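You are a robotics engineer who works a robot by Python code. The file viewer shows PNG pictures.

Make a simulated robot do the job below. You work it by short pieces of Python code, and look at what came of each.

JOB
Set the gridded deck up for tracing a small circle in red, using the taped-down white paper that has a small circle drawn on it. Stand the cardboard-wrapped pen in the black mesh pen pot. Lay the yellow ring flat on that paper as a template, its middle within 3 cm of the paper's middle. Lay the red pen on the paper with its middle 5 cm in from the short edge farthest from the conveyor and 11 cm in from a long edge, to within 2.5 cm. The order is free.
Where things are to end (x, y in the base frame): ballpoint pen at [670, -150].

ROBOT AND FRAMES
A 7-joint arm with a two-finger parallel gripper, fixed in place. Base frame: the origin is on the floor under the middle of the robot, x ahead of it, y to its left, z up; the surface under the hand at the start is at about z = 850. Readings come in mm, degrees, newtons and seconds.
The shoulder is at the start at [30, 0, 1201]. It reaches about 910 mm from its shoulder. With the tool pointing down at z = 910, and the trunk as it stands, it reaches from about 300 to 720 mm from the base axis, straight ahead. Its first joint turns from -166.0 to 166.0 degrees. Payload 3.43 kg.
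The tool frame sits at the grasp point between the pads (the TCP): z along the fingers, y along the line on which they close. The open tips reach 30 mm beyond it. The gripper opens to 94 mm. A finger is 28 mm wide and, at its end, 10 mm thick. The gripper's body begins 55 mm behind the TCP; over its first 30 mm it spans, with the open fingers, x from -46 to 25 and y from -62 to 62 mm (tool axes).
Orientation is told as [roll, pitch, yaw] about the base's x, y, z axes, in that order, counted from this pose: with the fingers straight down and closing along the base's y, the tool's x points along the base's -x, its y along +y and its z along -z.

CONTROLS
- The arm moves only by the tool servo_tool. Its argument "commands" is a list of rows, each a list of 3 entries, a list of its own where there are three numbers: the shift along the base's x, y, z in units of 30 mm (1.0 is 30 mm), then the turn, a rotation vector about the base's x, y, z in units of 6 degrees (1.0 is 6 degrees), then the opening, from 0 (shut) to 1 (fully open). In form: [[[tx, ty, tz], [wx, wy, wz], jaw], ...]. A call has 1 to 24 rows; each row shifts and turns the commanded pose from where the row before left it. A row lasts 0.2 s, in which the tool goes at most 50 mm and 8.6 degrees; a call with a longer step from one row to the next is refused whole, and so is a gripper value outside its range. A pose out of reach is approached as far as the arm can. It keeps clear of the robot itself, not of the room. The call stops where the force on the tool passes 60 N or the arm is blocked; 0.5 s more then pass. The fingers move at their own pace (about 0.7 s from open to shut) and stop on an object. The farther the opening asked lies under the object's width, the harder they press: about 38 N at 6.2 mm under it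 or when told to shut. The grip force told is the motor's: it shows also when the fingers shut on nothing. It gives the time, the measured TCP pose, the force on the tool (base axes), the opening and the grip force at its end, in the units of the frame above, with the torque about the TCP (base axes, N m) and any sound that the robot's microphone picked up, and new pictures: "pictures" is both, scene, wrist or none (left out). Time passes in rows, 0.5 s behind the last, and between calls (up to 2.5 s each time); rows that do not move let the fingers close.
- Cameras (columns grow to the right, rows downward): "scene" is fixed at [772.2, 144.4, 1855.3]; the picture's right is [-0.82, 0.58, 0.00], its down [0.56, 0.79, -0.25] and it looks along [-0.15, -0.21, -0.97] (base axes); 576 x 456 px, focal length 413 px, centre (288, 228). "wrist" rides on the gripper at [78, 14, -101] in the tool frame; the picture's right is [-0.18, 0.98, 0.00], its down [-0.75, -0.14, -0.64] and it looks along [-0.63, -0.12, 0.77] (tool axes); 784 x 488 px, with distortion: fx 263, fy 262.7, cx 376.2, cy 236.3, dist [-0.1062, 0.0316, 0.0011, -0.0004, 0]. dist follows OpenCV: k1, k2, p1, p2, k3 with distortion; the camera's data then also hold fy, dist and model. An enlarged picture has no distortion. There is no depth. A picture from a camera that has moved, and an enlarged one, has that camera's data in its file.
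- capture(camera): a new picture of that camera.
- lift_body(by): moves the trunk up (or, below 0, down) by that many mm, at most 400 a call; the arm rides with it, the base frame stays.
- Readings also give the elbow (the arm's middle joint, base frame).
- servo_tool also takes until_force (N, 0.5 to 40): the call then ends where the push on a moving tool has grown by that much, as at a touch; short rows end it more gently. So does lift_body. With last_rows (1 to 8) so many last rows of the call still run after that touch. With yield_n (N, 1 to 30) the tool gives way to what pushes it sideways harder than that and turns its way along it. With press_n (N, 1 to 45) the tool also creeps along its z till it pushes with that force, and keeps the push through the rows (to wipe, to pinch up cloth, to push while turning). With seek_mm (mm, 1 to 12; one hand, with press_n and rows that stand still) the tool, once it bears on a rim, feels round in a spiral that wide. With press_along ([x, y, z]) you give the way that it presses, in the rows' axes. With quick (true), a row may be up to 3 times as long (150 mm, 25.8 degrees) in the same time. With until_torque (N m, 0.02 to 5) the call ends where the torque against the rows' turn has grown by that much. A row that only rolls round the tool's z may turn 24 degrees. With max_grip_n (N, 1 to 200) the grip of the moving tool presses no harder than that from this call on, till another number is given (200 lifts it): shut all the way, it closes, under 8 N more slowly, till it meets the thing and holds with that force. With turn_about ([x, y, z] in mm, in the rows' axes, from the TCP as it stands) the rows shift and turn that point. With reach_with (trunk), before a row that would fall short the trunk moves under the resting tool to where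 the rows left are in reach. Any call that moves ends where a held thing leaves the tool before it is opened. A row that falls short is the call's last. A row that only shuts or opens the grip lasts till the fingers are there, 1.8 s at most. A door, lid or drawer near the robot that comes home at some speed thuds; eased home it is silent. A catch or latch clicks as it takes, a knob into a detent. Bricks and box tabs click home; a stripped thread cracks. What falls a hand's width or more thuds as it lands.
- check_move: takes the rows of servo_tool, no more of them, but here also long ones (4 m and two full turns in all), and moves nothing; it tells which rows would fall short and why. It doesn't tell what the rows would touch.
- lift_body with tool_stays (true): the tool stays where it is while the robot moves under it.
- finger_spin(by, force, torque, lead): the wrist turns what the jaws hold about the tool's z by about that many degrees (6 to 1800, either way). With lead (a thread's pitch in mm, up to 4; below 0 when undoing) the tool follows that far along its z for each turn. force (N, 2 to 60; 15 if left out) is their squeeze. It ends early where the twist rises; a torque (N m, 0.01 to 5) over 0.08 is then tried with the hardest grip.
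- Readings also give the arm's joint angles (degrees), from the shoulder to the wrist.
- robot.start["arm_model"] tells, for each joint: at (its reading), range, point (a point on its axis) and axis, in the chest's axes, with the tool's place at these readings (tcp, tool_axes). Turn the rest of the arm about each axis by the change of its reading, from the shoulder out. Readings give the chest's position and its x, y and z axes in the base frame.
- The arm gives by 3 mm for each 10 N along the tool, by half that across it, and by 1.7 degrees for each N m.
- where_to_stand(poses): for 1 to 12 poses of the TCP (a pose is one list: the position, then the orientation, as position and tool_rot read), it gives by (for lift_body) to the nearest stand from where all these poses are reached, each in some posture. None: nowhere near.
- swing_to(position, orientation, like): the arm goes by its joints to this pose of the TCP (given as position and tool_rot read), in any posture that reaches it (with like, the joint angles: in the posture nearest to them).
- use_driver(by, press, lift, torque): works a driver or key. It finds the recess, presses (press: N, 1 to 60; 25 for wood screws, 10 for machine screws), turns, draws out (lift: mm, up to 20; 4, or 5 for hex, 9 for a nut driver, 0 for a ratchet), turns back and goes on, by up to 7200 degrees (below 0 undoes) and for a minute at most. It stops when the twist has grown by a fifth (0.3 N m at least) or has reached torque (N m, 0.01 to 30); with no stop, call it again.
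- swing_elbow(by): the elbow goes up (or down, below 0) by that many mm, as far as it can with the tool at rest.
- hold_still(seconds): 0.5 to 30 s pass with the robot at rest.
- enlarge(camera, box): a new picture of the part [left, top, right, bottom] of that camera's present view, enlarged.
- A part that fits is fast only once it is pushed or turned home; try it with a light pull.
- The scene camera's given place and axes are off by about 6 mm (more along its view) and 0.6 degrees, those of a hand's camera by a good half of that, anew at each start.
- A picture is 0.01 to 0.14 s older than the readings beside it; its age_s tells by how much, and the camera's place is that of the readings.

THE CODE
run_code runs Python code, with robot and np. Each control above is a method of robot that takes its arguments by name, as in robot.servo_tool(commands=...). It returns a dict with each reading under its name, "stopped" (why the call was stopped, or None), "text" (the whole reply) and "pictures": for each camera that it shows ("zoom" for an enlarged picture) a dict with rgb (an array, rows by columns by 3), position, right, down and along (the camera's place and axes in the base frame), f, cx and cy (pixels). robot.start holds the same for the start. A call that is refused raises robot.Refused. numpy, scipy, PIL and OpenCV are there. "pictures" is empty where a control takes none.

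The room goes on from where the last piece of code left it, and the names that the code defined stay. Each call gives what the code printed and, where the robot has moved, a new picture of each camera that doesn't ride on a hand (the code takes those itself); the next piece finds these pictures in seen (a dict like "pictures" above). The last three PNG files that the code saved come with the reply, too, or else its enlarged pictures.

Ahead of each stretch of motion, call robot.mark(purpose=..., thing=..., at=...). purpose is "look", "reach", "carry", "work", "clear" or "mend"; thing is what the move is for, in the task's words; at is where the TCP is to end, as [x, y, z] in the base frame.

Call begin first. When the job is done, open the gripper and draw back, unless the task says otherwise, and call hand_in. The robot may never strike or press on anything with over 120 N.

Request:
begin()

```text
The code runs in /workdir/runs/start0.
t: 0.0
position: [442.2, -226.0, 1157.3]
tool_rot: [0.1, 0.0, 0.0]
ft_force: [-0.9, 0.6, -0.7]
torque: [-0.01, -0.02, 0.03]
finger_gap: 94.2
finger_force: 0.1
joint angles: [28.5, 22.3, -0.3, 102.5, 0.1, 55.1, -28.8]
elbow: [178.9, -82.9, 1523.1]
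trunk travel left (down, up): [-211.0, 379.0]
chest position: [1.7, 1.2, 1200.6]
chest axes: [[1.0, -0.0002, -0.0002], [0.0002, 1.0, 0.0001], [0.0002, -0.0001, 1.0]]
at 0 s; pictures: scene
```

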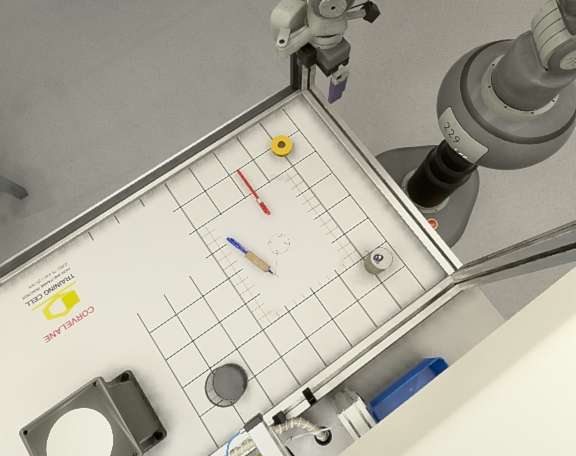

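```python
from PIL import Image
import cv2
print({k:v for k,v in robot.start.items() if k not in('pictures',)})
sc=robot.start['pictures']['scene']
print({k:v for k,v in sc.items() if k!='rgb'})
def save(p,name):
    Image.fromarray(p['rgb']).save(name)
r=robot.enlarge(camera='scene',box=[170,110,420,340]); z0=r['pictures']['zoom']; save(z0,'z0.png'); print(z0['rgb'].shape,{k:v for k,v in z0.items() if k!='rgb'})
r=robot.enlarge(camera='scene',box=[160,290,460,456]); z1=r['pictures']['zoom']; save(z1,'z1.png')
r=robot.capture(camera='wrist'); w0=r['pictures']['wrist']; save(w0,'w0.png');print({k:v for k,v in w0.items() if k!='rgb'})
```

```text
{'stopped': None, 'text': 't: 0.0\nposition: [442.2, -226.0, 1157.3]\ntool_rot: [0.1, 0.0, 0.0]\nft_force: [-0.9, 0.6, -0.7]\ntorque: [-0.01, -0.02, 0.03]\nfinger_gap: 94.2\nfinger_force: 0.1\njoint angles: [28.5, 22.3, -0.3, 102.5, 0.1, 55.1, -28.8]\nelbow: [178.9, -82.9, 1523.1]\ntrunk travel left (down, up): [-211.0, 379.0]\nchest position: [1.7, 1.2, 1200.6]\nchest axes: [[1.0, -0.0002, -0.0002], [0.0002, 1.0, 0.0001], [0.0002, -0.0001, 1.0]]', 't': 0.0, 'position': [442.2, -226.0, 1157.3], 'tool_rot': [0.1, 0.0, 0.0], 'ft_force': [-0.9, 0.6, -0.7], 'torque': [-0.01, -0.02, 0.03], 'finger_gap': 94.2, 'finger_force': 0.1, 'joint angles': [28.5, 22.3, -0.3, 102.5, 0.1, 55.1, -28.8], 'elbow': [178.9, -82.9, 1523.1], 'trunk travel left (down, up)': [-211.0, 379.0], 'chest position': [1.7, 1.2, 1200.6], 'chest axes': [[1.0, -0.0002, -0.0002], [0.0002, 1.0, 0.0001], [0.0002, -0.0001, 1.0]], 'arm_model': {'at': [28.48, 22.32, -0.28, 102.52, 0.14, 55.14, -28.81], 'range': [[-164.0, 164.0], [-84.0, 118.0], [-147.0, 147.0], [2.0, 147.0], [-164.0, 164.0], [-115.0, 115.0], [-172.0, 172.0]], 'point': [[29.8, 0.1, -165.4], [29.8, 0.1, 0.2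], [66.2, -19.7, 101.3], [181.6, -82.5, 322.8], [277.8, -135.3, 292.2], [442.1, -225.7, 161.7], [442.1, -225.7, 91.7]], 'axis': [[0.0002, -0.0001, -1.0], [0.4768, 0.879, 0.0], [0.3336, -0.181, 0.9252], [0.4809, 0.8768, -0.0019], [0.7192, -0.3957, -0.5711], [0.4821, 0.8761, 0.0001], [0.0005, -0.0002, -1.0]], 'slides': [False, False, False, False, False, False, False], 'tcp': [442.2, -225.7, -43.3], 'tool_axes': [[-1.0, 0.0001, -0.0005], [0.0001, 1.0, -0.0002], [0.0005, -0.0002, -1.0]]}}
{'position': array([ 772.2,  144.4, 1855.3]), 'right': array([-0.8161,  0.578 ,  0.    ]), 'down': array([ 0.559 ,  0.7893, -0.254 ]), 'along': array([-0.1468, -0.2073, -0.9672]), 'f': 413.4, 'cx': 288.0, 'cy': 228.0, 'age_s': 0.076}
(456, 576, 3) {'position': array([ 772.2,  144.4, 1855.3]), 'right': array([-0.8161,  0.578 ,  0.    ]), 'down': array([ 0.559 ,  0.7893, -0.254 ]), 'along': array([-0.1468, -0.2073, -0.9672]), 'f': 819.5, 'cx': 274.1, 'cy': 233.9, 'age_s': 0.076}
{'position': array([ 364.7, -210.5, 1258.6]), 'right': array([ 0.1836,  0.9829, -0.001 ]), 'down': array([ 0.7539, -0.1402,  0.6419]), 'along': array([ 0.6309, -0.1187, -0.7667]), 'f': 263.0, 'cx': 376.2, 'cy': 236.3, 'fy': 262.7, 'dist': array([-0.1062,  0.0316,  0.0011, -0.0004,  0.    ]), 'model': 'radial', 'age_s': 0.036}
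at 0 s; pictures: z0.png, z1.png, w0.png
```

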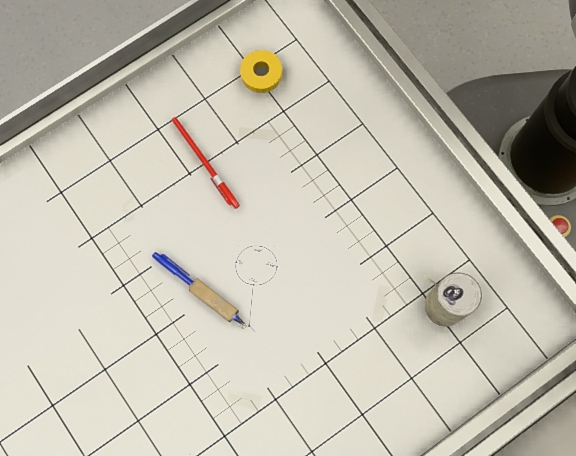

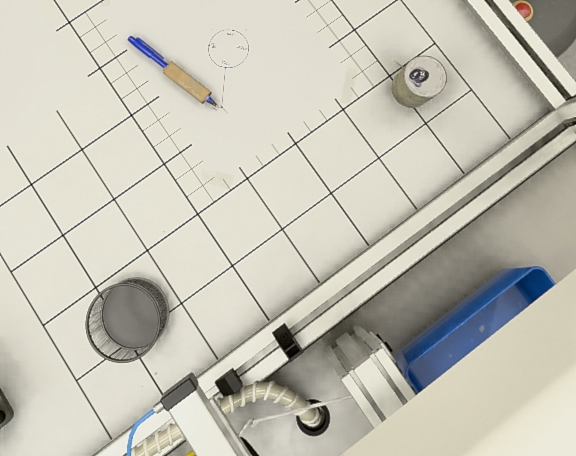

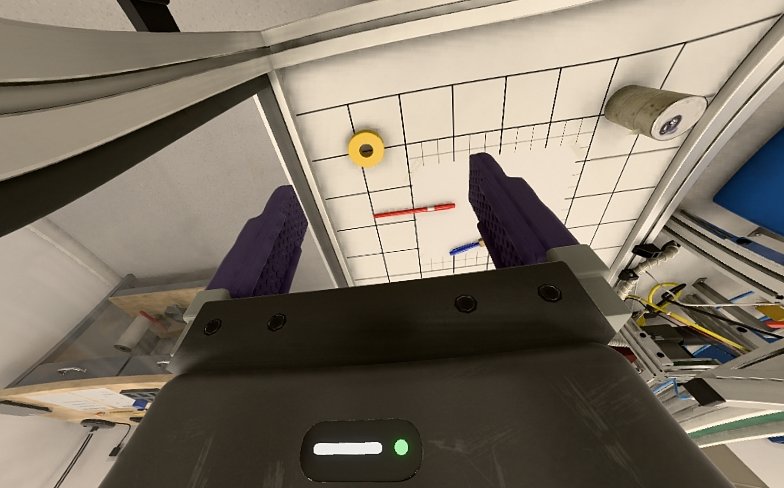

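```python
def ray(p,u,v):
    if 'dist' in p and p.get('dist') is not None:
        K=np.array([[p['f'],0,p['cx']],[0,p.get('fy',p['f']),p['cy']],[0,0,1]])
        x,y=cv2.undistortPointsIter(np.array([[[u,v]]],float),K,np.array(p['dist']),None,None,(3,100,1e-9))[0,0]
    else:
        x=(u-p['cx'])/p['f']; y=(v-p['cy'])/p.get('fy',p['f'])
    d=np.array(p['right'])*x+np.array(p['down'])*y+np.array(p['along'])
    return np.array(p['position']),d/np.linalg.norm(d)
def hit(p,u,v,z=850):
    o,d=ray(p,u,v); return o+d*(z-o[2])/d[2]
def proj(p,P):
    P=np.atleast_2d(np.array(P,float))-p['position']
    x=P@p['right']/(P@p['along']); y=P@p['down']/(P@p['along'])
    if p.get('dist') is not None:
        k1,k2,p1,p2,k3=p['dist']; r2=x*x+y*y; g=1+k1*r2+k2*r2**2+k3*r2**3
        x,y=x*g+2*p1*x*y+p2*(r2+2*x*x), y*g+p1*(r2+2*y*y)+2*p2*x*y
    return np.stack([x*p['f']+p['cx'],y*p.get('fy',p['f'])+p['cy']],-1)
def tri(*obs):
    A=np.zeros((3,3));b=np.zeros(3);R=[]
    for p,u,v in obs:
        o,d=ray(p,u,v);M=np.eye(3)-np.outer(d,d);A+=M;b+=M@o;R.append((o,M))
    X=np.linalg.solve(A,b); return X,[float(np.linalg.norm(M@(X-o))) for o,M in R]
def ortho(p,x0,x1,y0,y1,z=850,s=2):
    # picture right = +y, down = +x
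    xs=np.arange(x0,x1,1/s); ys=np.arange(y0,y1,1/s)
    X,Y=np.meshgrid(xs,ys,indexing='ij')
    uv=proj(p,np.stack([X.ravel(),Y.ravel(),np.full(X.size,z)],-1)).reshape(X.shape+(2,)).astype(np.float32)
    return cv2.remap(p['rgb'],uv[...,0],uv[...,1],cv2.INTER_CUBIC)
np.set_printoptions(precision=1,suppress=True)
def zoom(cam,box,name=None,up=1):
    p=robot.enlarge(camera=cam,box=box)['pictures']['zoom']
    if name:
        im=Image.fromarray(p['rgb']); im.resize((im.width*up,im.height*up),Image.BICUBIC).save(name)
    return p
za=zoom('scene',[195,160,375,330],'za.png',2)
zb=zoom('scene',[205,215,301,291],'zb.png',2)
zc=zoom('scene',[215,130,329,220],'zc.png',2)
```

```text
at 0 s; pictures: za.png, zb.png, zc.png
```

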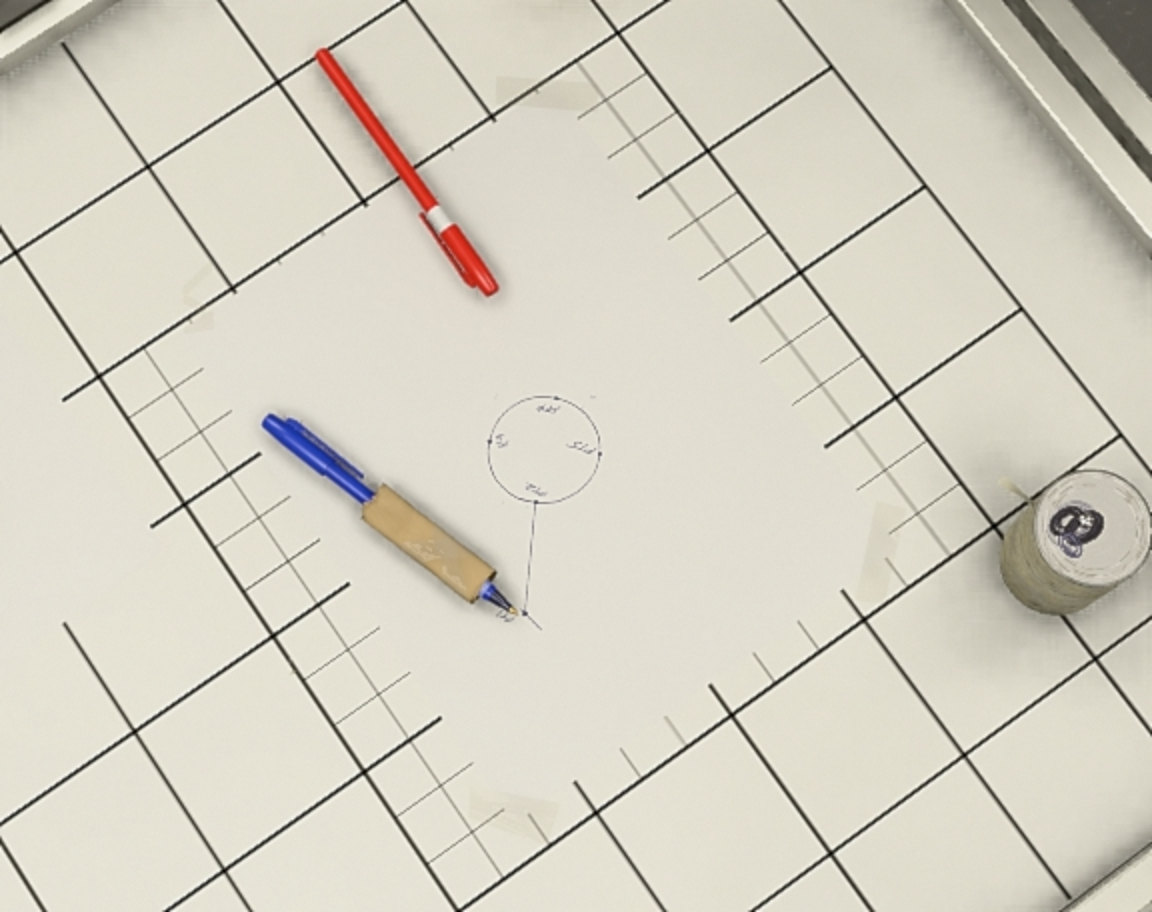

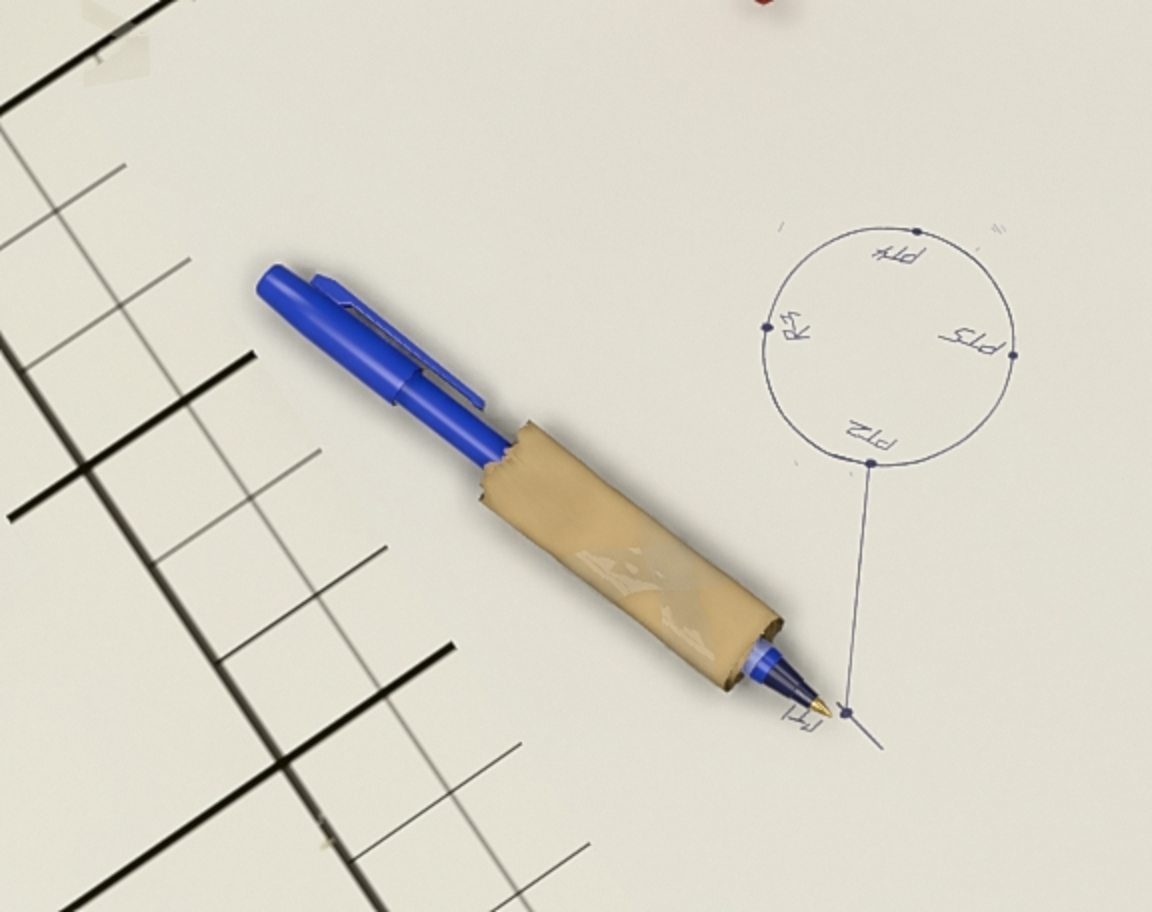

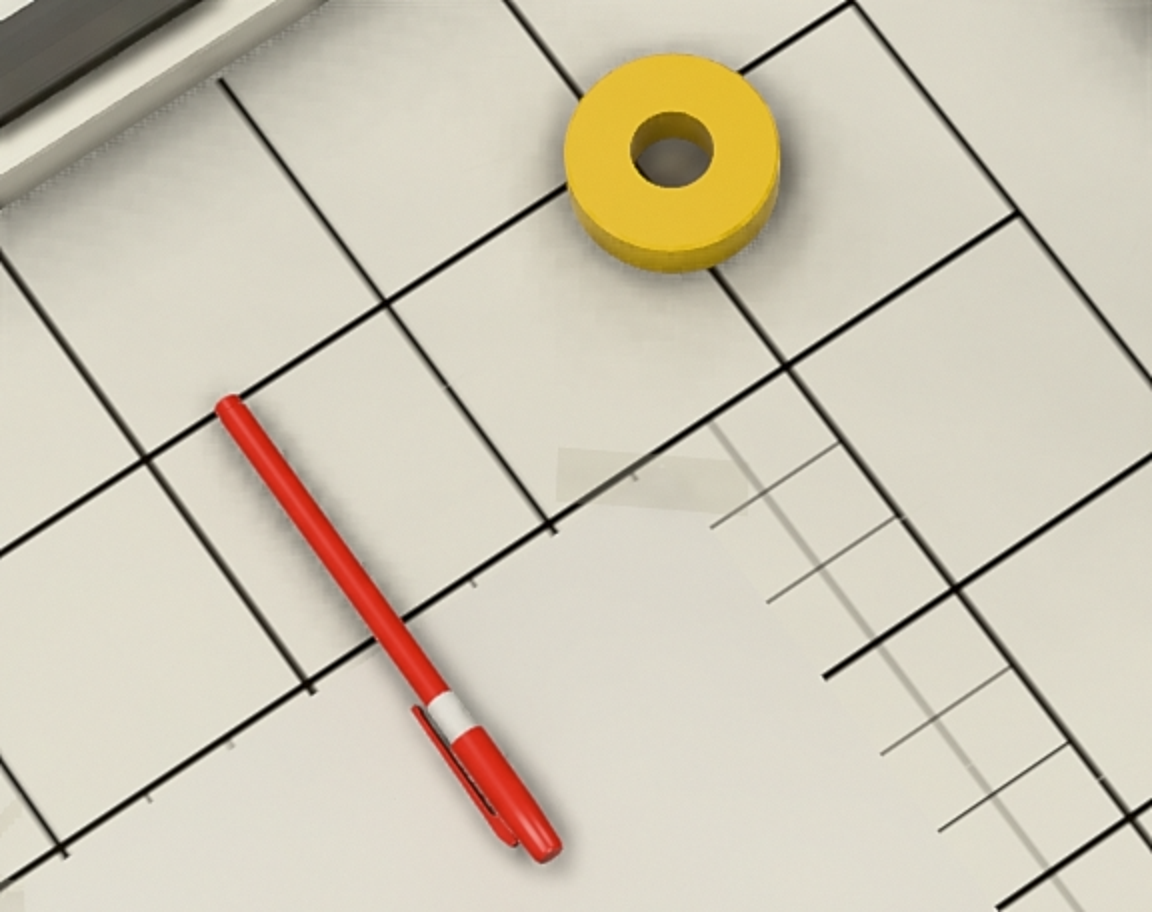

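```python
def gridimg(img,x0,y0,s,step=50):
    img=img.copy()
    H,W=img.shape[:2]
    for x in np.arange(np.ceil(x0/step)*step,x0+H/s,step):
        r=int((x-x0)*s); cv2.line(img,(0,r),(12,r),(255,0,0),1); cv2.putText(img,str(int(x)),(14,r+4),0,0.45,(255,0,0),1)
        for y in np.arange(np.ceil(y0/step)*step,y0+W/s,step):
            cv2.circle(img,(int((y-y0)*s),r),1,(0,160,255),-1)
    for y in np.arange(np.ceil(y0/step)*step,y0+W/s,step):
        c=int((y-y0)*s); cv2.line(img,(c,0),(c,12),(255,0,0),1); cv2.putText(img,str(int(y)),(c-12,26),0,0.45,(255,0,0),1)
    return img
o=ortho(za,450,850,-300,200,850,2)
Image.fromarray(gridimg(o,450,-300,2)).save('o1.png')
o=ortho(sc,100,1300,-600,700,850,1)
Image.fromarray(gridimg(o,100,-600,1,100)).save('o2.png')
zd=zoom('scene',[180,345,320,456],'zd.png',2)
```

```text
at 0 s; pictures: o1.png, o2.png, zd.png
```

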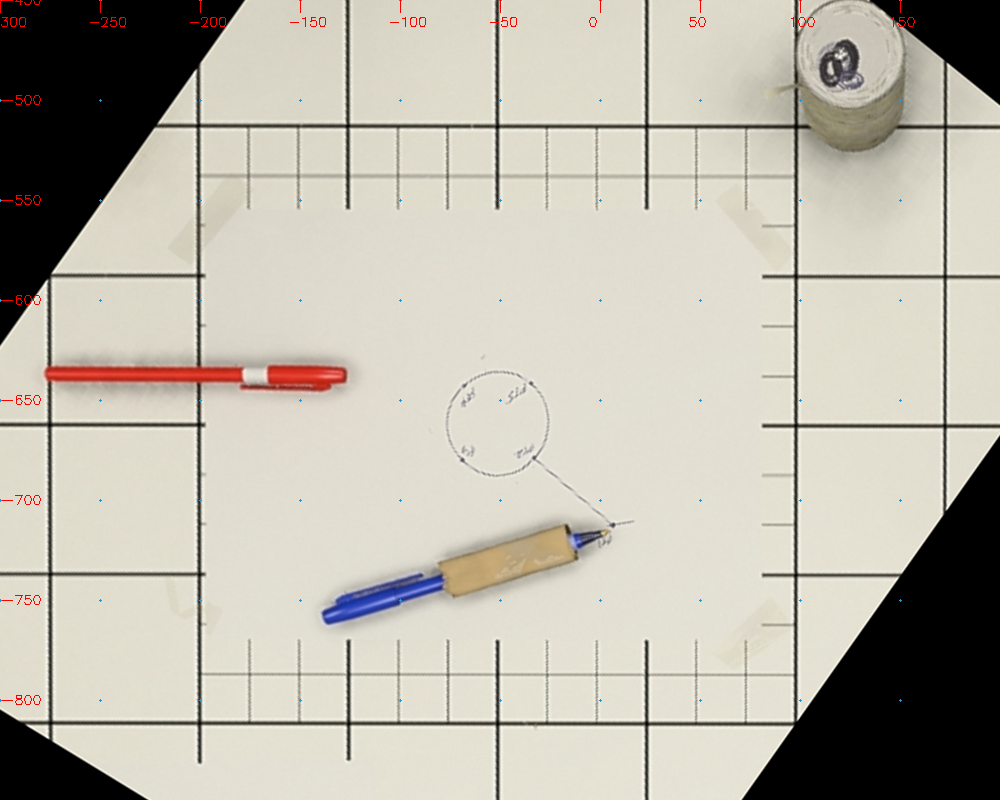

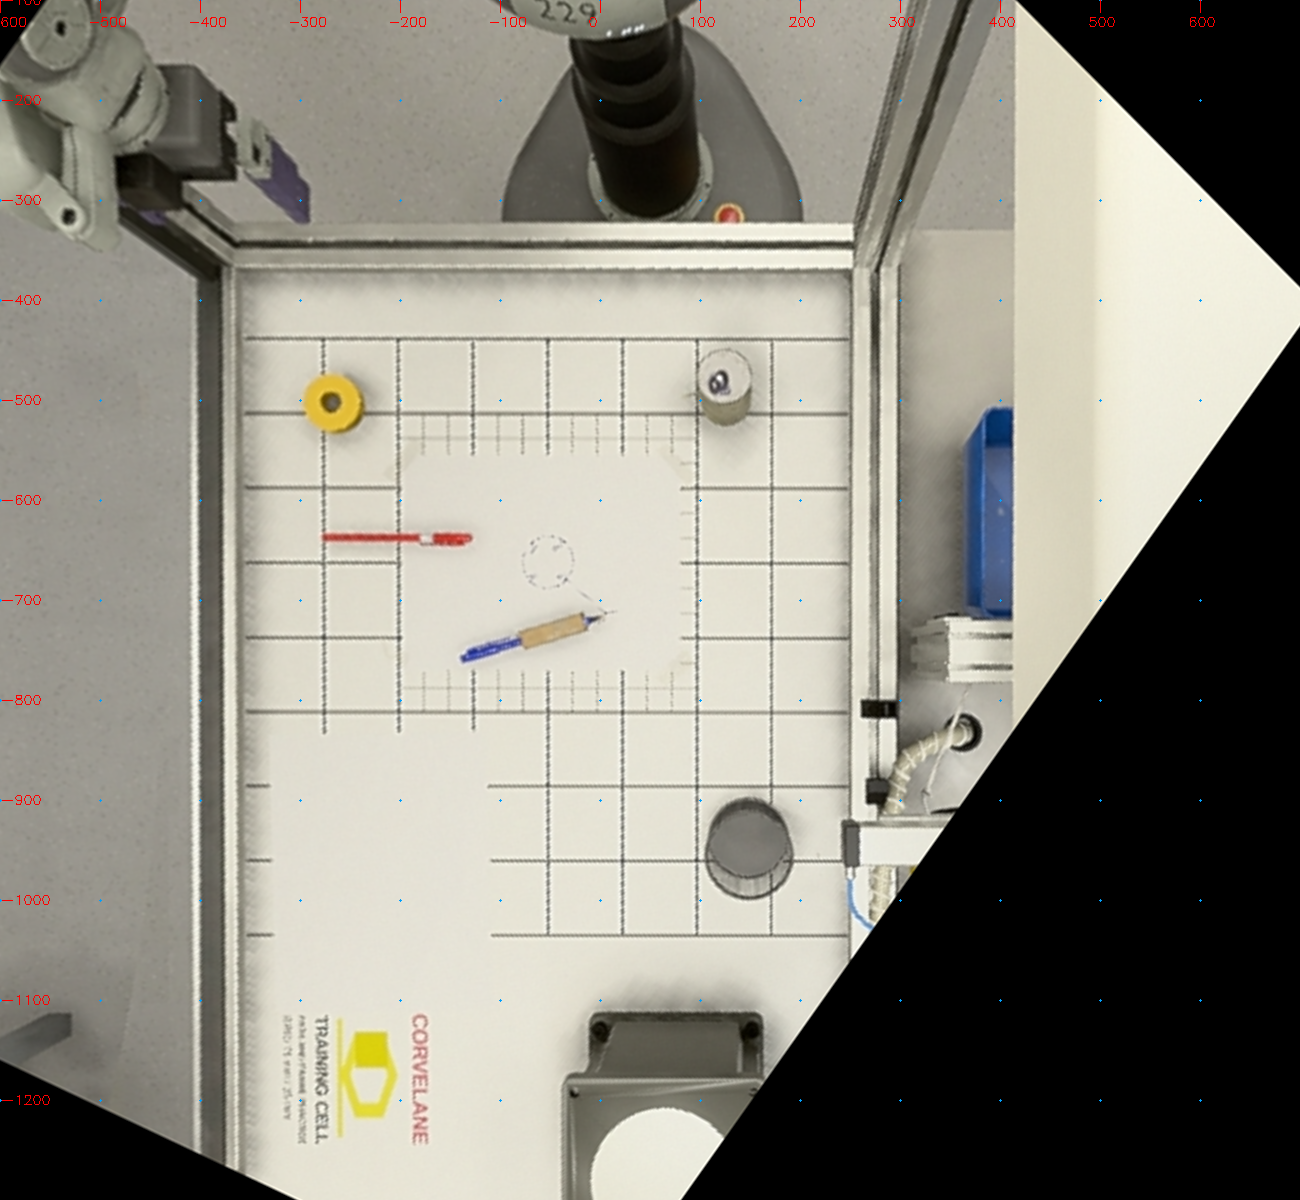

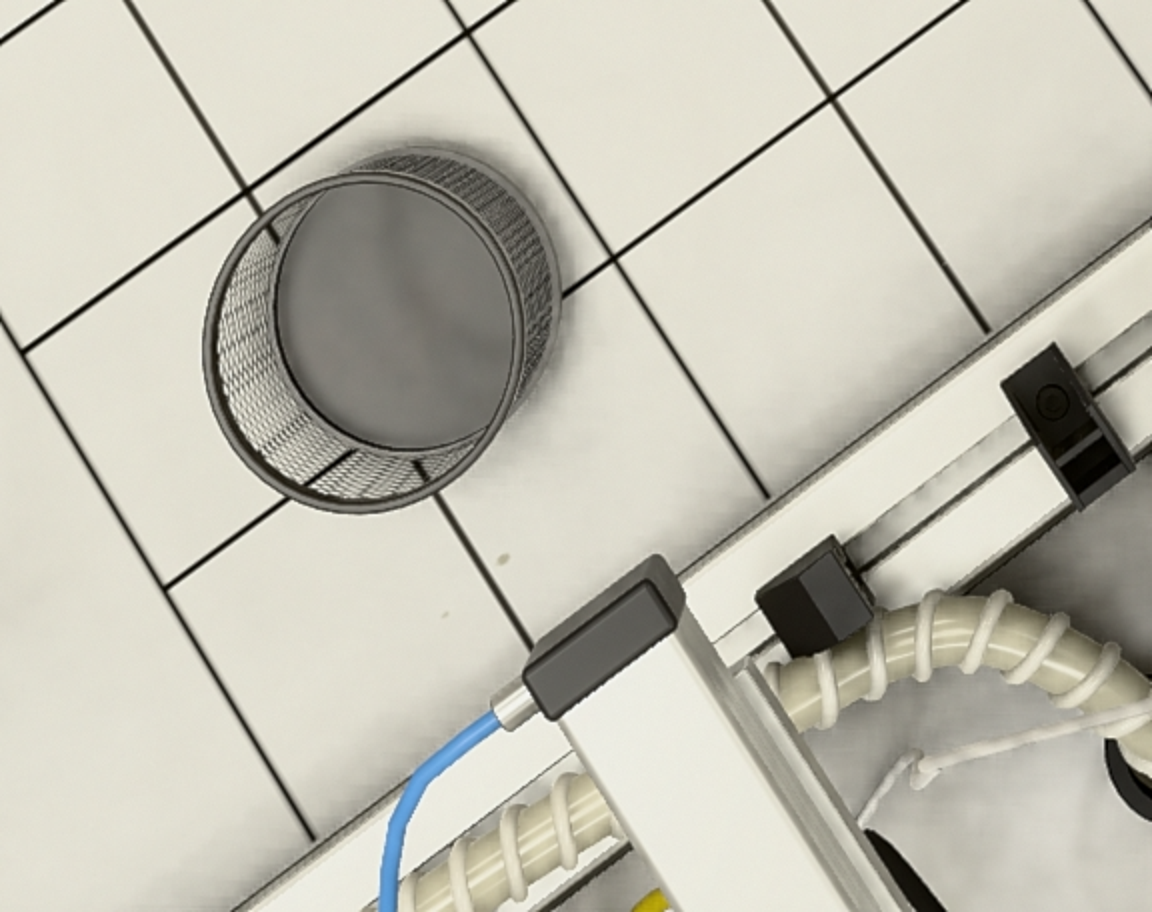

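```python
wa=zoom('wrist',[310,80,530,290],'wa.png',1)
print(wa['rgb'].shape,{k:v for k,v in wa.items() if k!='rgb'})
o=ortho(wa,400,850,-370,130,850,2)
Image.fromarray(gridimg(o,400,-370,2)).save('o1.png')
wb=zoom('wrist',[560,170,784,488],'wb.png',1)
```

```text
(488, 784, 3) {'position': array([ 364.7, -210.5, 1258.6]), 'right': array([ 0.2,  1. , -0. ]), 'down': array([ 0.8, -0.1,  0.6]), 'along': array([ 0.6, -0.1, -0.8]), 'f': 574.3, 'cx': 287.5, 'cy': 366.5, 'age_s': 0.036}
at 0 s; pictures: wa.png, o1.png, wb.png
```

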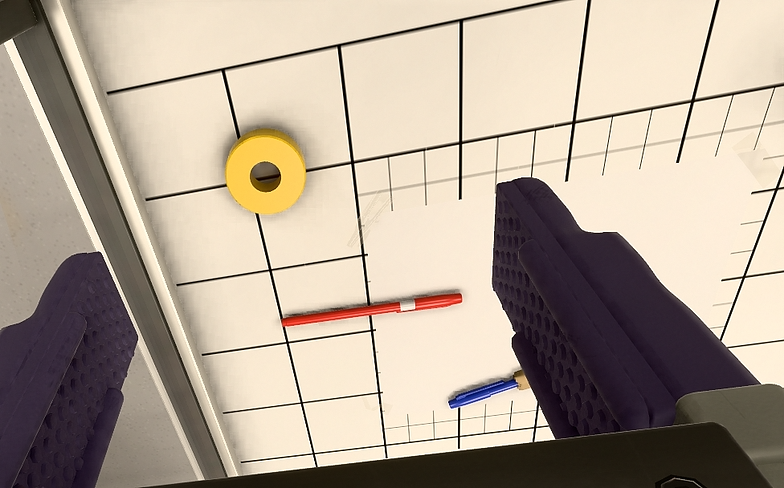

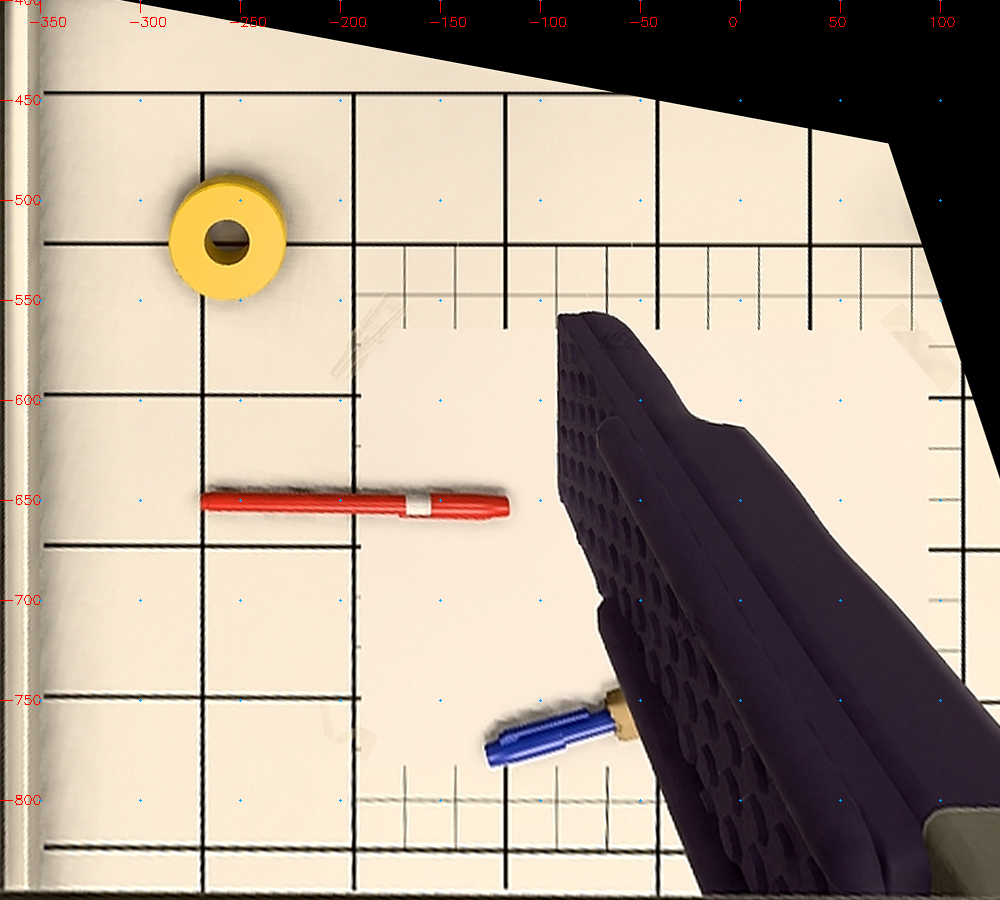

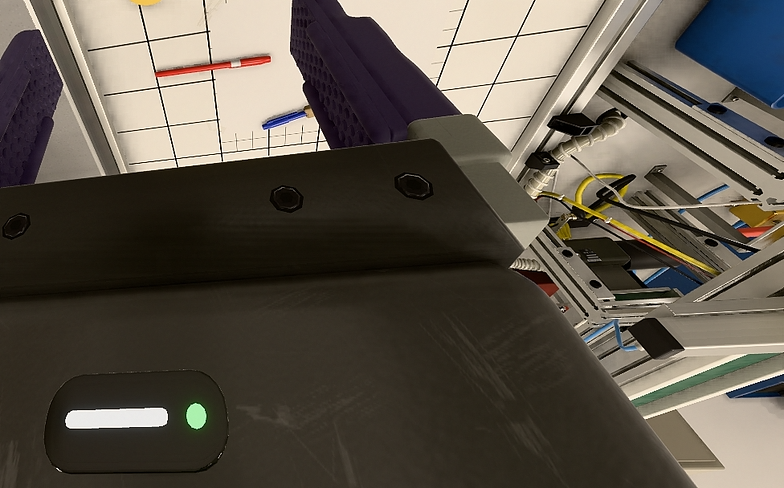

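```python
from scipy.spatial.transform import Rotation as Rot
from scipy.optimize import least_squares
from scipy.ndimage import map_coordinates
zl=zoom('scene',[15,265,111,345],'zl.png',1)
def camR(p): 
    M=np.stack([p['right'],p['down'],p['along']],1); U,S,Vt=np.linalg.svd(M); return U@Vt
def withpose(p,pos,R):
    q=dict(p); q['position']=np.array(pos,float); q['right'],q['down'],q['along']=R[:,0],R[:,1],R[:,2]; return q
def gridsamples():
    S=[]
    for gx in np.arange(-225,376,75):
        for gy in np.arange(-285,286,7.5):
            if abs((gy+37.5)%75-37.5)<8: continue
            if abs(gx)<112 and -152<gy<138: continue
            if gx>165 and gy<-52: continue
            S.append((gx,gy,0))
    for gy in np.arange(-225,226,75):
        for gx in np.arange(-217.5,370,7.5):
            if abs((gx+37.5)%75-37.5)<8: continue
            if abs(gx)<112 and -148<gy<138: continue
            if gx>165 and gy<-52: continue
            S.append((gx,gy,1))
    return np.array(S)
GS=gridsamples()
def findlines(p,G0,w=5):
    g=p['rgb'].astype(float).mean(2); H,W=g.shape; out=[]
    ts=np.linspace(-w,w,int(w*10)+1)
    for gx,gy,k in GS:
        P=np.tile(np.array([gx,gy,0.])+G0,(len(ts),1)); P[:,int(k)]+=ts
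        if ((P-p['position'])@p['along']).min()<30: continue
        uv=proj(p,P)
        if uv.min()<3 or uv[:,0].max()>W-4 or uv[:,1].max()>H-4: continue
        v=map_coordinates(g,[uv[:,1],uv[:,0]],order=1)
        bg=min(v[:4].mean(),v[-4:].mean())
        if bg<150 or v.min()>bg-40 or abs(v[:4].mean()-v[-4:].mean())>15: continue
        d=np.clip(bg-v-0.25*(bg-v.min()),0,None); t=(d*ts).sum()/d.sum()
        Q=np.array([gx,gy,0.])+G0; Q[int(k)]+=t
        out.append((*proj(p,Q)[0],k,(gx,gy)[int(k)]))
    return np.array(out)
def hits(p,uv,z):
    x=(uv[:,0]-p['cx'])/p['f']; y=(uv[:,1]-p['cy'])/p.get('fy',p['f'])
    d=np.stack([x,y,np.ones_like(x)],1)@camR(p).T
    return p['position']+d*((z-p['position'][2])/d[:,2])[:,None]
def lineres(p,L,G0):
    P=hits(p,L[:,:2],G0[2])-G0
    return P[np.arange(len(L)),L[:,2].astype(int)]-L[:,3]
def fitcam(ps,G0):
    pos=ps[0]['position'].copy(); R=camR(ps[0]); x=np.zeros(6)
    mk=lambda p,x: withpose(p,pos+x[:3],Rot.from_rotvec(np.radians(x[3:])).as_matrix()@R)
    for w in (10,5,4):
        Ls=[findlines(mk(p,x),G0,w) for p in ps]
        s=least_squares(lambda x:np.concatenate([lineres(mk(p,x),L,G0) for p,L in zip(ps,Ls) if len(L)]),x,loss='soft_l1',f_scale=0.2); x=s.x
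    print('n',len(s.fun),'med',np.median(abs(s.fun)),'x',np.round(x,3).tolist())
    return x,Ls
xs,Ls=fitcam([z0,z1,za,zc,zd],np.array([662,-51,850.]))
wc=zoom('wrist',[500,20,720,290])
xw,Lw=fitcam([wa,wc],np.array([673,-41,850.]))
```

```text
n 1350 med 0.08872014551371876 x [-9.409, 0.509, 7.024, 0.077, -0.522, 0.082]
n 589 med 0.09985913617248343 x [2.209, 5.644, -3.852, -0.416, -0.053, -0.046]
at 0 s; pictures: zl.png
```

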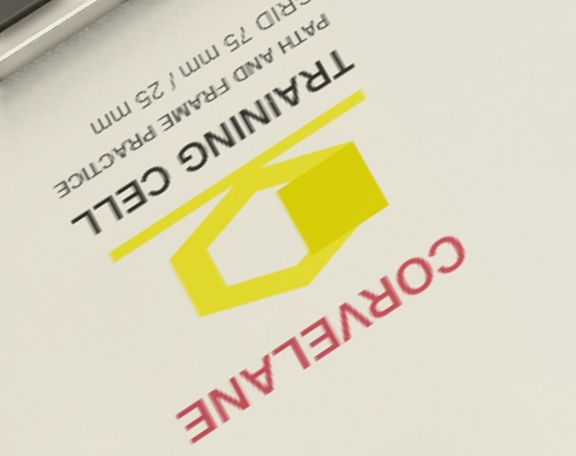

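```python
G0=np.array([671,-48,851.])
def corr(p,x,Gfit):
    return withpose(p,p['position']+x[:3]+G0-Gfit,Rot.from_rotvec(np.radians(x[3:])).as_matrix()@camR(p))
CS=lambda p:corr(p,xs,np.array([662,-51,850.]))
CW=lambda p:corr(p,xw,np.array([673,-41,850.]))
print('ring top',tri((CS(zc),672/2,151/2),(CW(wa),265.3,176)))
for uv in [(565,151),(779,153)]: print(hit(CS(zc),uv[0]/2,uv[1]/2,869))
print('red tail',tri((CS(zc),226/2,400/2),(CW(wa),282,322)),hit(CS(zc),226/2,400/2,855))
print('red cap',tri((CS(zc),551/2,857/2),(CW(wa),462,298)),hit(CS(zc),551/2,857/2,856))
print('blue cap',tri((CS(zb),266/2,277/2),(CW(wa),449.5,404)),hit(CS(zb),266/2,277/2,857))
print('blue tip',hit(CS(zb),831/2,716/2,858))
for uv in [(528,422),(481,499),(783,620),(729,690)]: print('card',hit(CS(zb),uv[0]/2,uv[1]/2,858))
# pot
def circ(c,r,z,n=200):
    a=np.linspace(0,2*np.pi,n); return np.stack([c[0]+r*np.cos(a),c[1]+r*np.sin(a),np.full(n,z)],1)
top=np.array([(203,350),(215,285),(260,215),(330,176),(380,170),(450,190),(505,250),(526,330),(510,410),(440,491),(360,514),(285,498),(225,440)])/2
bot=np.array([(420,146),(480,163),(530,210),(556,270),(560,310),(545,370)])/2
def fitc(P):
    s=least_squares(lambda x:np.hypot(P[:,0]-x[0],P[:,1]-x[1])-x[2],[*P[:,:2].mean(0),40]); return s.x,abs(s.fun).max()
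print('bot',fitc(hits(CS(zd),bot,853)))
for z in (930,940,950,960): print(z,fitc(hits(CS(zd),top,z)))
inn=np.array([(276,300),(290,240),(320,197),(290,385),(340,435),(400,450),(460,440)])/2
print('inner floor',fitc(hits(CS(zd),inn,854)))
print('bracket conn',tri((CS(zd),498/2,717/2),(CW(wb),617,350)))
ze=zoom('scene',[340,225,416,285],'ze.png')
wd=zoom('wrist',[660,290,784,450],'wd.png')
we=zoom('wrist',[0,0,400,250],'we.png')
```

```text
ring top (array([ 514. , -258.5,  866.1]), [0.16412036418498138, 0.1641203641849531])
[ 537.3 -273.2  869. ]
[ 492.4 -240.7  869. ]
red tail (array([ 645.4, -272.4,  855.4]), [0.19956487163407238, 0.19956487163405656]) [ 645.3 -272.3  855. ]
red cap (array([ 646.9, -121.9,  857.1]), [0.18567864374064139, 0.18567864374056775]) [ 646.7 -122.1  856. ]
blue cap (array([ 767.8, -132.9,  856.8]), [0.06741839449129441, 0.06741839449121657]) [ 767.8 -133.   857. ]
blue tip [724.1  10.6 858. ]
card [740.5 -75.6 858. ]
card [757.3 -67.8 858. ]
card [720.9 -11.3 858. ]
card [738.   -5.8 858. ]
bot (array([950.3, 154.5,  43. ]), np.float64(0.2862210177233706))
930 (array([950. , 154.7,  41.9]), np.float64(0.5342174193307088))
940 (array([948.1, 154.6,  41.5]), np.float64(0.5284936022426123))
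950 (array([946.2, 154.6,  41. ]), np.float64(0.5227697850551465))
960 (array([944.3, 154.5,  40.6]), np.float64(0.5170459679135107))
inner floor (array([948.8, 154.7,  38.6]), np.float64(0.7895461336571188))
bracket conn (array([ 938.3,  222.1, 1110.3]), [9.255876164652014, 9.255876164651733])
at 0 s; pictures: ze.png, wd.png, we.png
```

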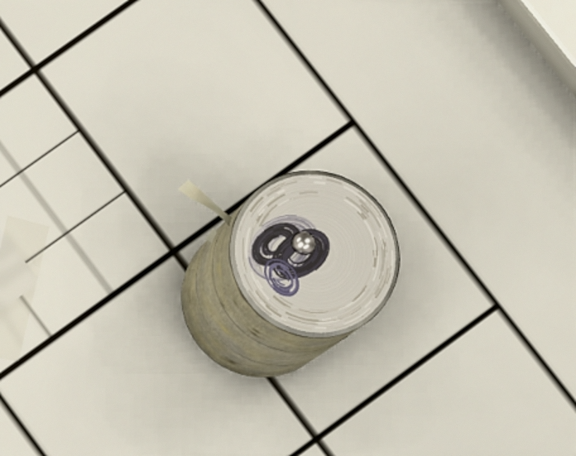

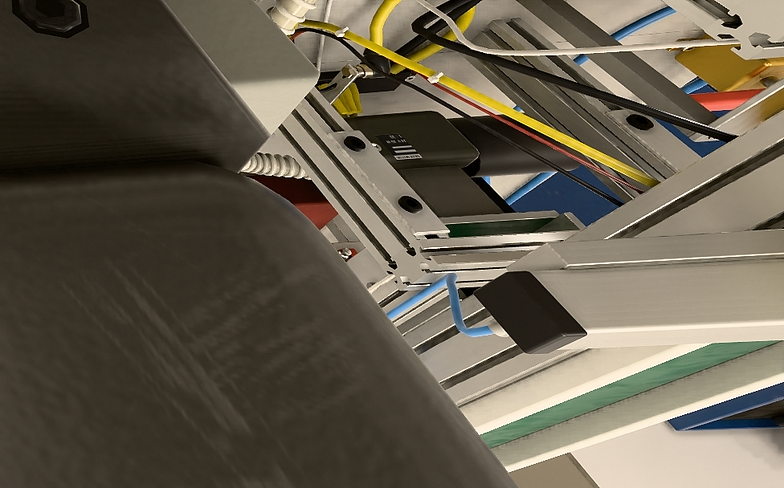

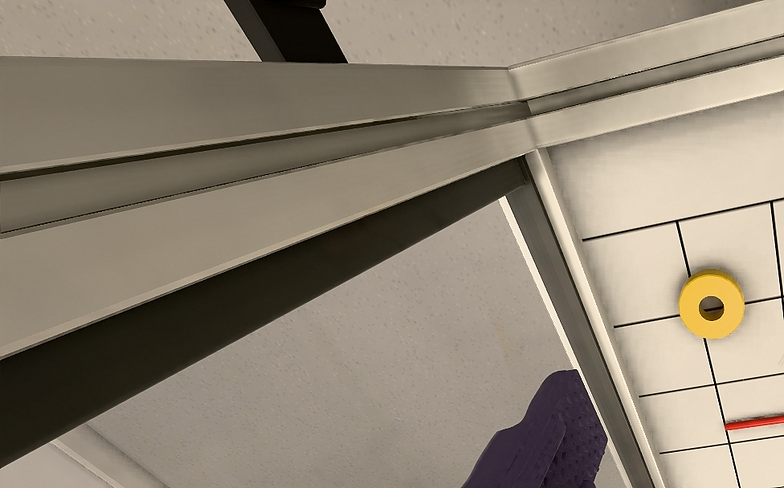

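```python
R0=np.diag([-1.,1,-1])
def Rrpy(rpy): return Rot.from_euler('xyz',rpy,degrees=True).as_matrix()@R0
def rpyR(R): return Rot.from_matrix(R@R0.T).as_euler('xyz',degrees=True)
am=robot.start['arm_model']
def fk(q,chest):
    R=np.eye(3);t=np.zeros(3);pts=[]
    for i in range(7):
        a=np.array(am['axis'][i]);a/=np.linalg.norm(a);p=np.array(am['point'][i]); pts.append(R@p+t+chest)
        Ri=Rot.from_rotvec(a*np.radians(q[i]-am['at'][i])).as_matrix()
        t=t+R@(p-Ri@p);R=R@Ri
    return R@np.array(am['tcp'])+t+chest,R@np.array(am['tool_axes']).T,np.array(pts)
for q4 in (2,10,15,20,25,30,40,50):
    P,R,pts=fk([0,60,0,q4,0,0,0],np.zeros(3)); print(q4,np.linalg.norm(pts[5]-pts[1]).round(1),end='; ')
print()
# finger outline (inner face y=+47)
st=robot.start; Pt=np.array(st['position']);Rt=Rrpy(st['tool_rot'])
for uv in [(497,183),(495,230),(493,290),(505,318),(516,333),(513,340),(555,440),(520,243)]:
    o,d=ray(wa,*uv); o=Rt.T@(o-Pt); d=Rt.T@d; print(uv,o+d*(47.1-o[1])/d[1])
wf=zoom('wrist',[595,70,725,150],'wf.png')
d=np.array([767.8-724.1,-133-10.6,0]);d/=np.linalg.norm(d)
def penR(d,al):
    al=np.radians(al); z=np.array([0,0,-1.])*np.cos(al)+d*np.sin(al); x=d*np.cos(al)+np.array([0,0,1.])*np.sin(al)
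    return np.stack([x,np.cross(z,x),z],1)
Rg=penR(d,10); Pg=np.array([724.1,10.6,859])+38*d-25*Rg[:,2]
az=np.degrees(np.arctan2(153.4,917.5)); er=np.array([np.cos(np.radians(az)),np.sin(np.radians(az)),0])
print(Pg,rpyR(Rg),az)
for rr in (870,880,890,900):
    Pp=np.array([31.5,1.3,0])+rr*er
    poses=[[514,-258,884,0,0,0],[646,-197,883,0,0,90],[670,-146,883,0,0,0],[*Pg,*rpyR(Rg)],[Pp[0],Pp[1],1075,0,-89,az],[Pp[0],Pp[1],975,0,-89,az]]
    print(rr,robot.where_to_stand(poses=[[float(a) for a in p] for p in poses])['text'])
```

```text
2 701.3; 10 704.0; 15 703.9; 20 702.5; 25 699.7; 30 695.7; 40 683.6; 50 666.3; 
(497, 183) [26.7 47.1  6.7]
(495, 230) [16.8 47.1  6.5]
(493, 290) [ 2.6 47.1  5.9]
(505, 318) [ 1.7 47.1 -3.4]
(516, 333) [  3.2  47.1 -10.7]
(513, 340) [ 0.4 47.1 -9.3]
(555, 440) [ -2.3  47.1 -33.9]
(520, 243) [22.1 47.1 -8.8]
[733.9 -21.6 883.6] [ -0.   10.  106.9] 9.491687001260416
870 by: None
880 by: None
890 by: None
900 by: None
at 0 s; pictures: scene, wf.png
```

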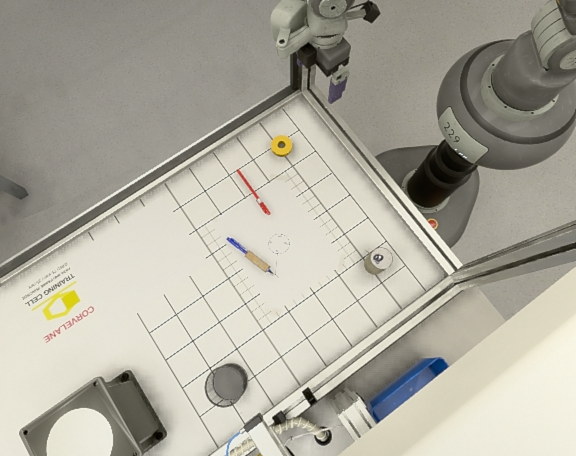

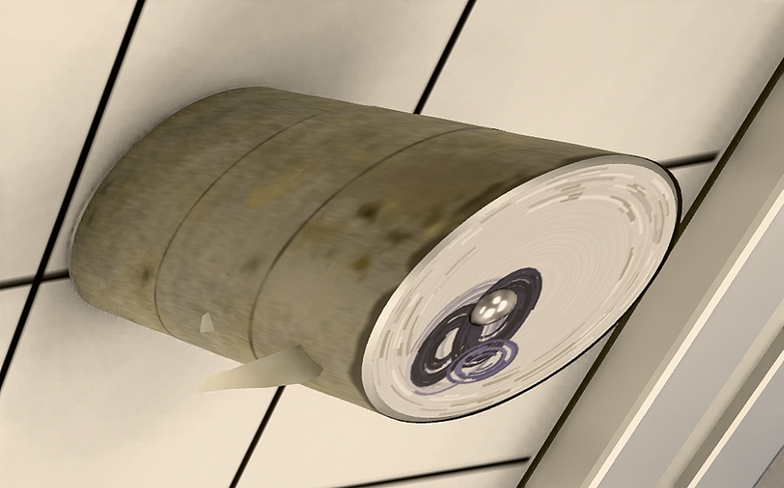

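```python
print('spool pin',tri((CS(ze),303,242),(CW(wf),494,306)))
for uv in [(497,183),(493,290),(100,254),(138,335)]:
    o,dd=ray(wa,*uv); o=Rt.T@(o-Pt); dd=Rt.T@dd; print(uv,[o+dd*(z-o[2])/dd[2] for z in (15,30)])
def wts(*poses): return robot.where_to_stand(poses=[[float(a) for a in p] for p in poses])['text']
for p in [[514,-258,884,0,0,0],[646,-197,883,0,0,90],[670,-146,883,0,0,0],[*Pg,*rpyR(Rg)]]: print(p,wts(p))
for rr in (820,840,860,870,880,890):
    Pp=np.array([31.5,1.3,0])+rr*er
    print(rr,[wts([Pp[0],Pp[1],z,0,pit,az]) for z in (975,1075) for pit in (-89,-75)])
wg=zoom('wrist',[170,130,640,370],'wg.png',2)
```

```text
spool pin (array([509.5, 126.7, 939.5]), [0.001609011030056526, 0.0016090110301576093])
(497, 183) [array([22.9, 49.5, 15. ]), array([15.8, 53.9, 30. ])]
(493, 290) [array([-3.8, 49.8, 15. ]), array([-14.2,  54.2,  30. ])]
(100, 254) [array([ 22.3, -38.3,  15. ]), array([ 15.2, -45.2,  30. ])]
(138, 335) [array([ -1.1, -37.8,  15. ]), array([-11.3, -44.7,  30. ])]
[514, -258, 884, 0, 0, 0] by: 0.0
[646, -197, 883, 0, 0, 90] by: -100.0
[670, -146, 883, 0, 0, 0] by: -100.0
[np.float64(733.8992569946241), np.float64(-21.60076211505786), np.float64(883.6201938253053), np.float64(-6.3611093629270335e-15), np.float64(10.000000000000002), np.float64(106.92592535168829)] by: None
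820 ['by: -200.0', 'by: -100.0', 'by: -100.0', 'by: 0.0']
840 ['by: -200.0', 'by: -100.0', 'by: -100.0', 'by: 0.0']
860 ['by: -200.0', 'by: -100.0', 'by: -100.0', 'by: 0.0']
870 ['by: -200.0', 'by: None', 'by: -100.0', 'by: None']
880 ['by: None', 'by: None', 'by: None', 'by: None']
890 ['by: None', 'by: None', 'by: None', 'by: None']
at 0 s; pictures: scene, wg.png
```

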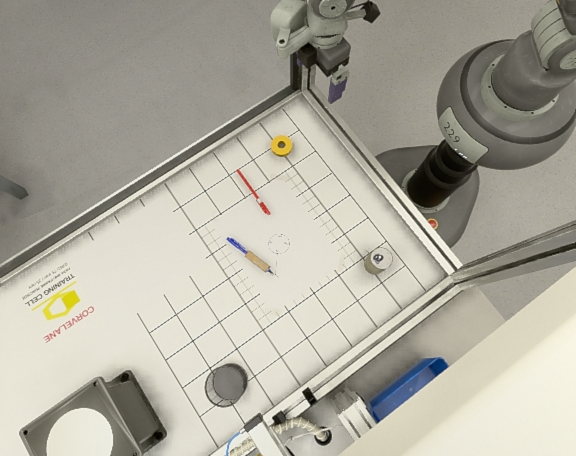

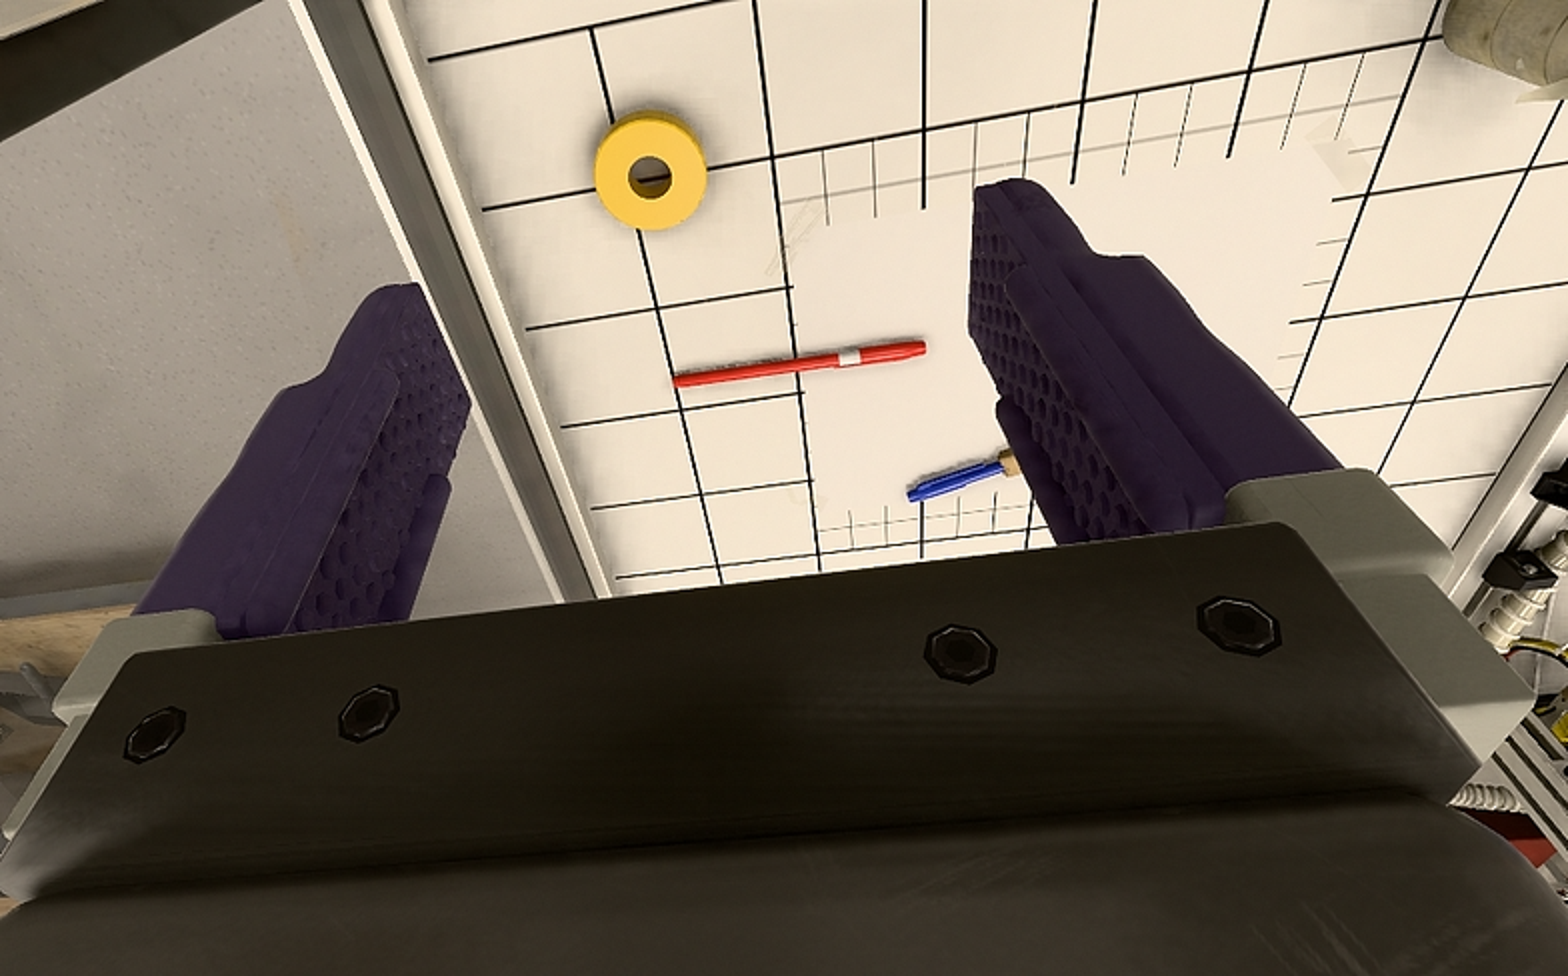

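```python
G0=np.array([671,-50,850.])
cur=dict(robot.start)
def pose(): return np.array(cur['position'],float),Rrpy(cur['tool_rot'])
def torows(poses,P=None,R=None):
    if P is None: P,R=pose()
    rows=[]
    for Pn,Rn,j in poses:
        rows.append([((np.array(Pn)-P)/30).tolist(),(np.degrees(Rot.from_matrix(Rn@R.T).as_rotvec())/6).tolist(),float(j)]); P,R=np.array(Pn,float),Rn
    return rows
def chk(poses): return robot.check_move(commands=torows(poses))['text']
for al in (0,10,20):
    Rg=penR(d,al); Pg=np.array([724.1,8.6,858])+38*d-25*Rg[:,2]
    print(al,chk([([650,-100,1060],Rrpy([0,0,50]),1),(Pg+[0,0,130],Rg,1)]))
for rr in (870,880,890,900,905):
    Pp=np.array([31.5,1.3,1201])+rr*er
    print(rr,chk([([700,0,1200],Rrpy([0,-45,5]),1),(Pp,Rrpy([0,-89,az]),1),(Pp-[0,0,50],Rrpy([0,-89,az]),1),(Pp-[0,0,100],Rrpy([0,-89,az]),1)]))
```

```text
0 every row is in reach
10 every row is in reach
20 every row is in reach
870 every row is in reach
880 every row is in reach
890 every row is in reach
900 every row is in reach
905 would fall short: row 4 (row 4: the arm is stretched; short by 11.0 mm and 0.0 degrees; the last pose is in reach with the trunk moved by -50.0 mm; with reach_with the robot looks for a place from which the rows are in reach)
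at 0 s; pictures: scene
```

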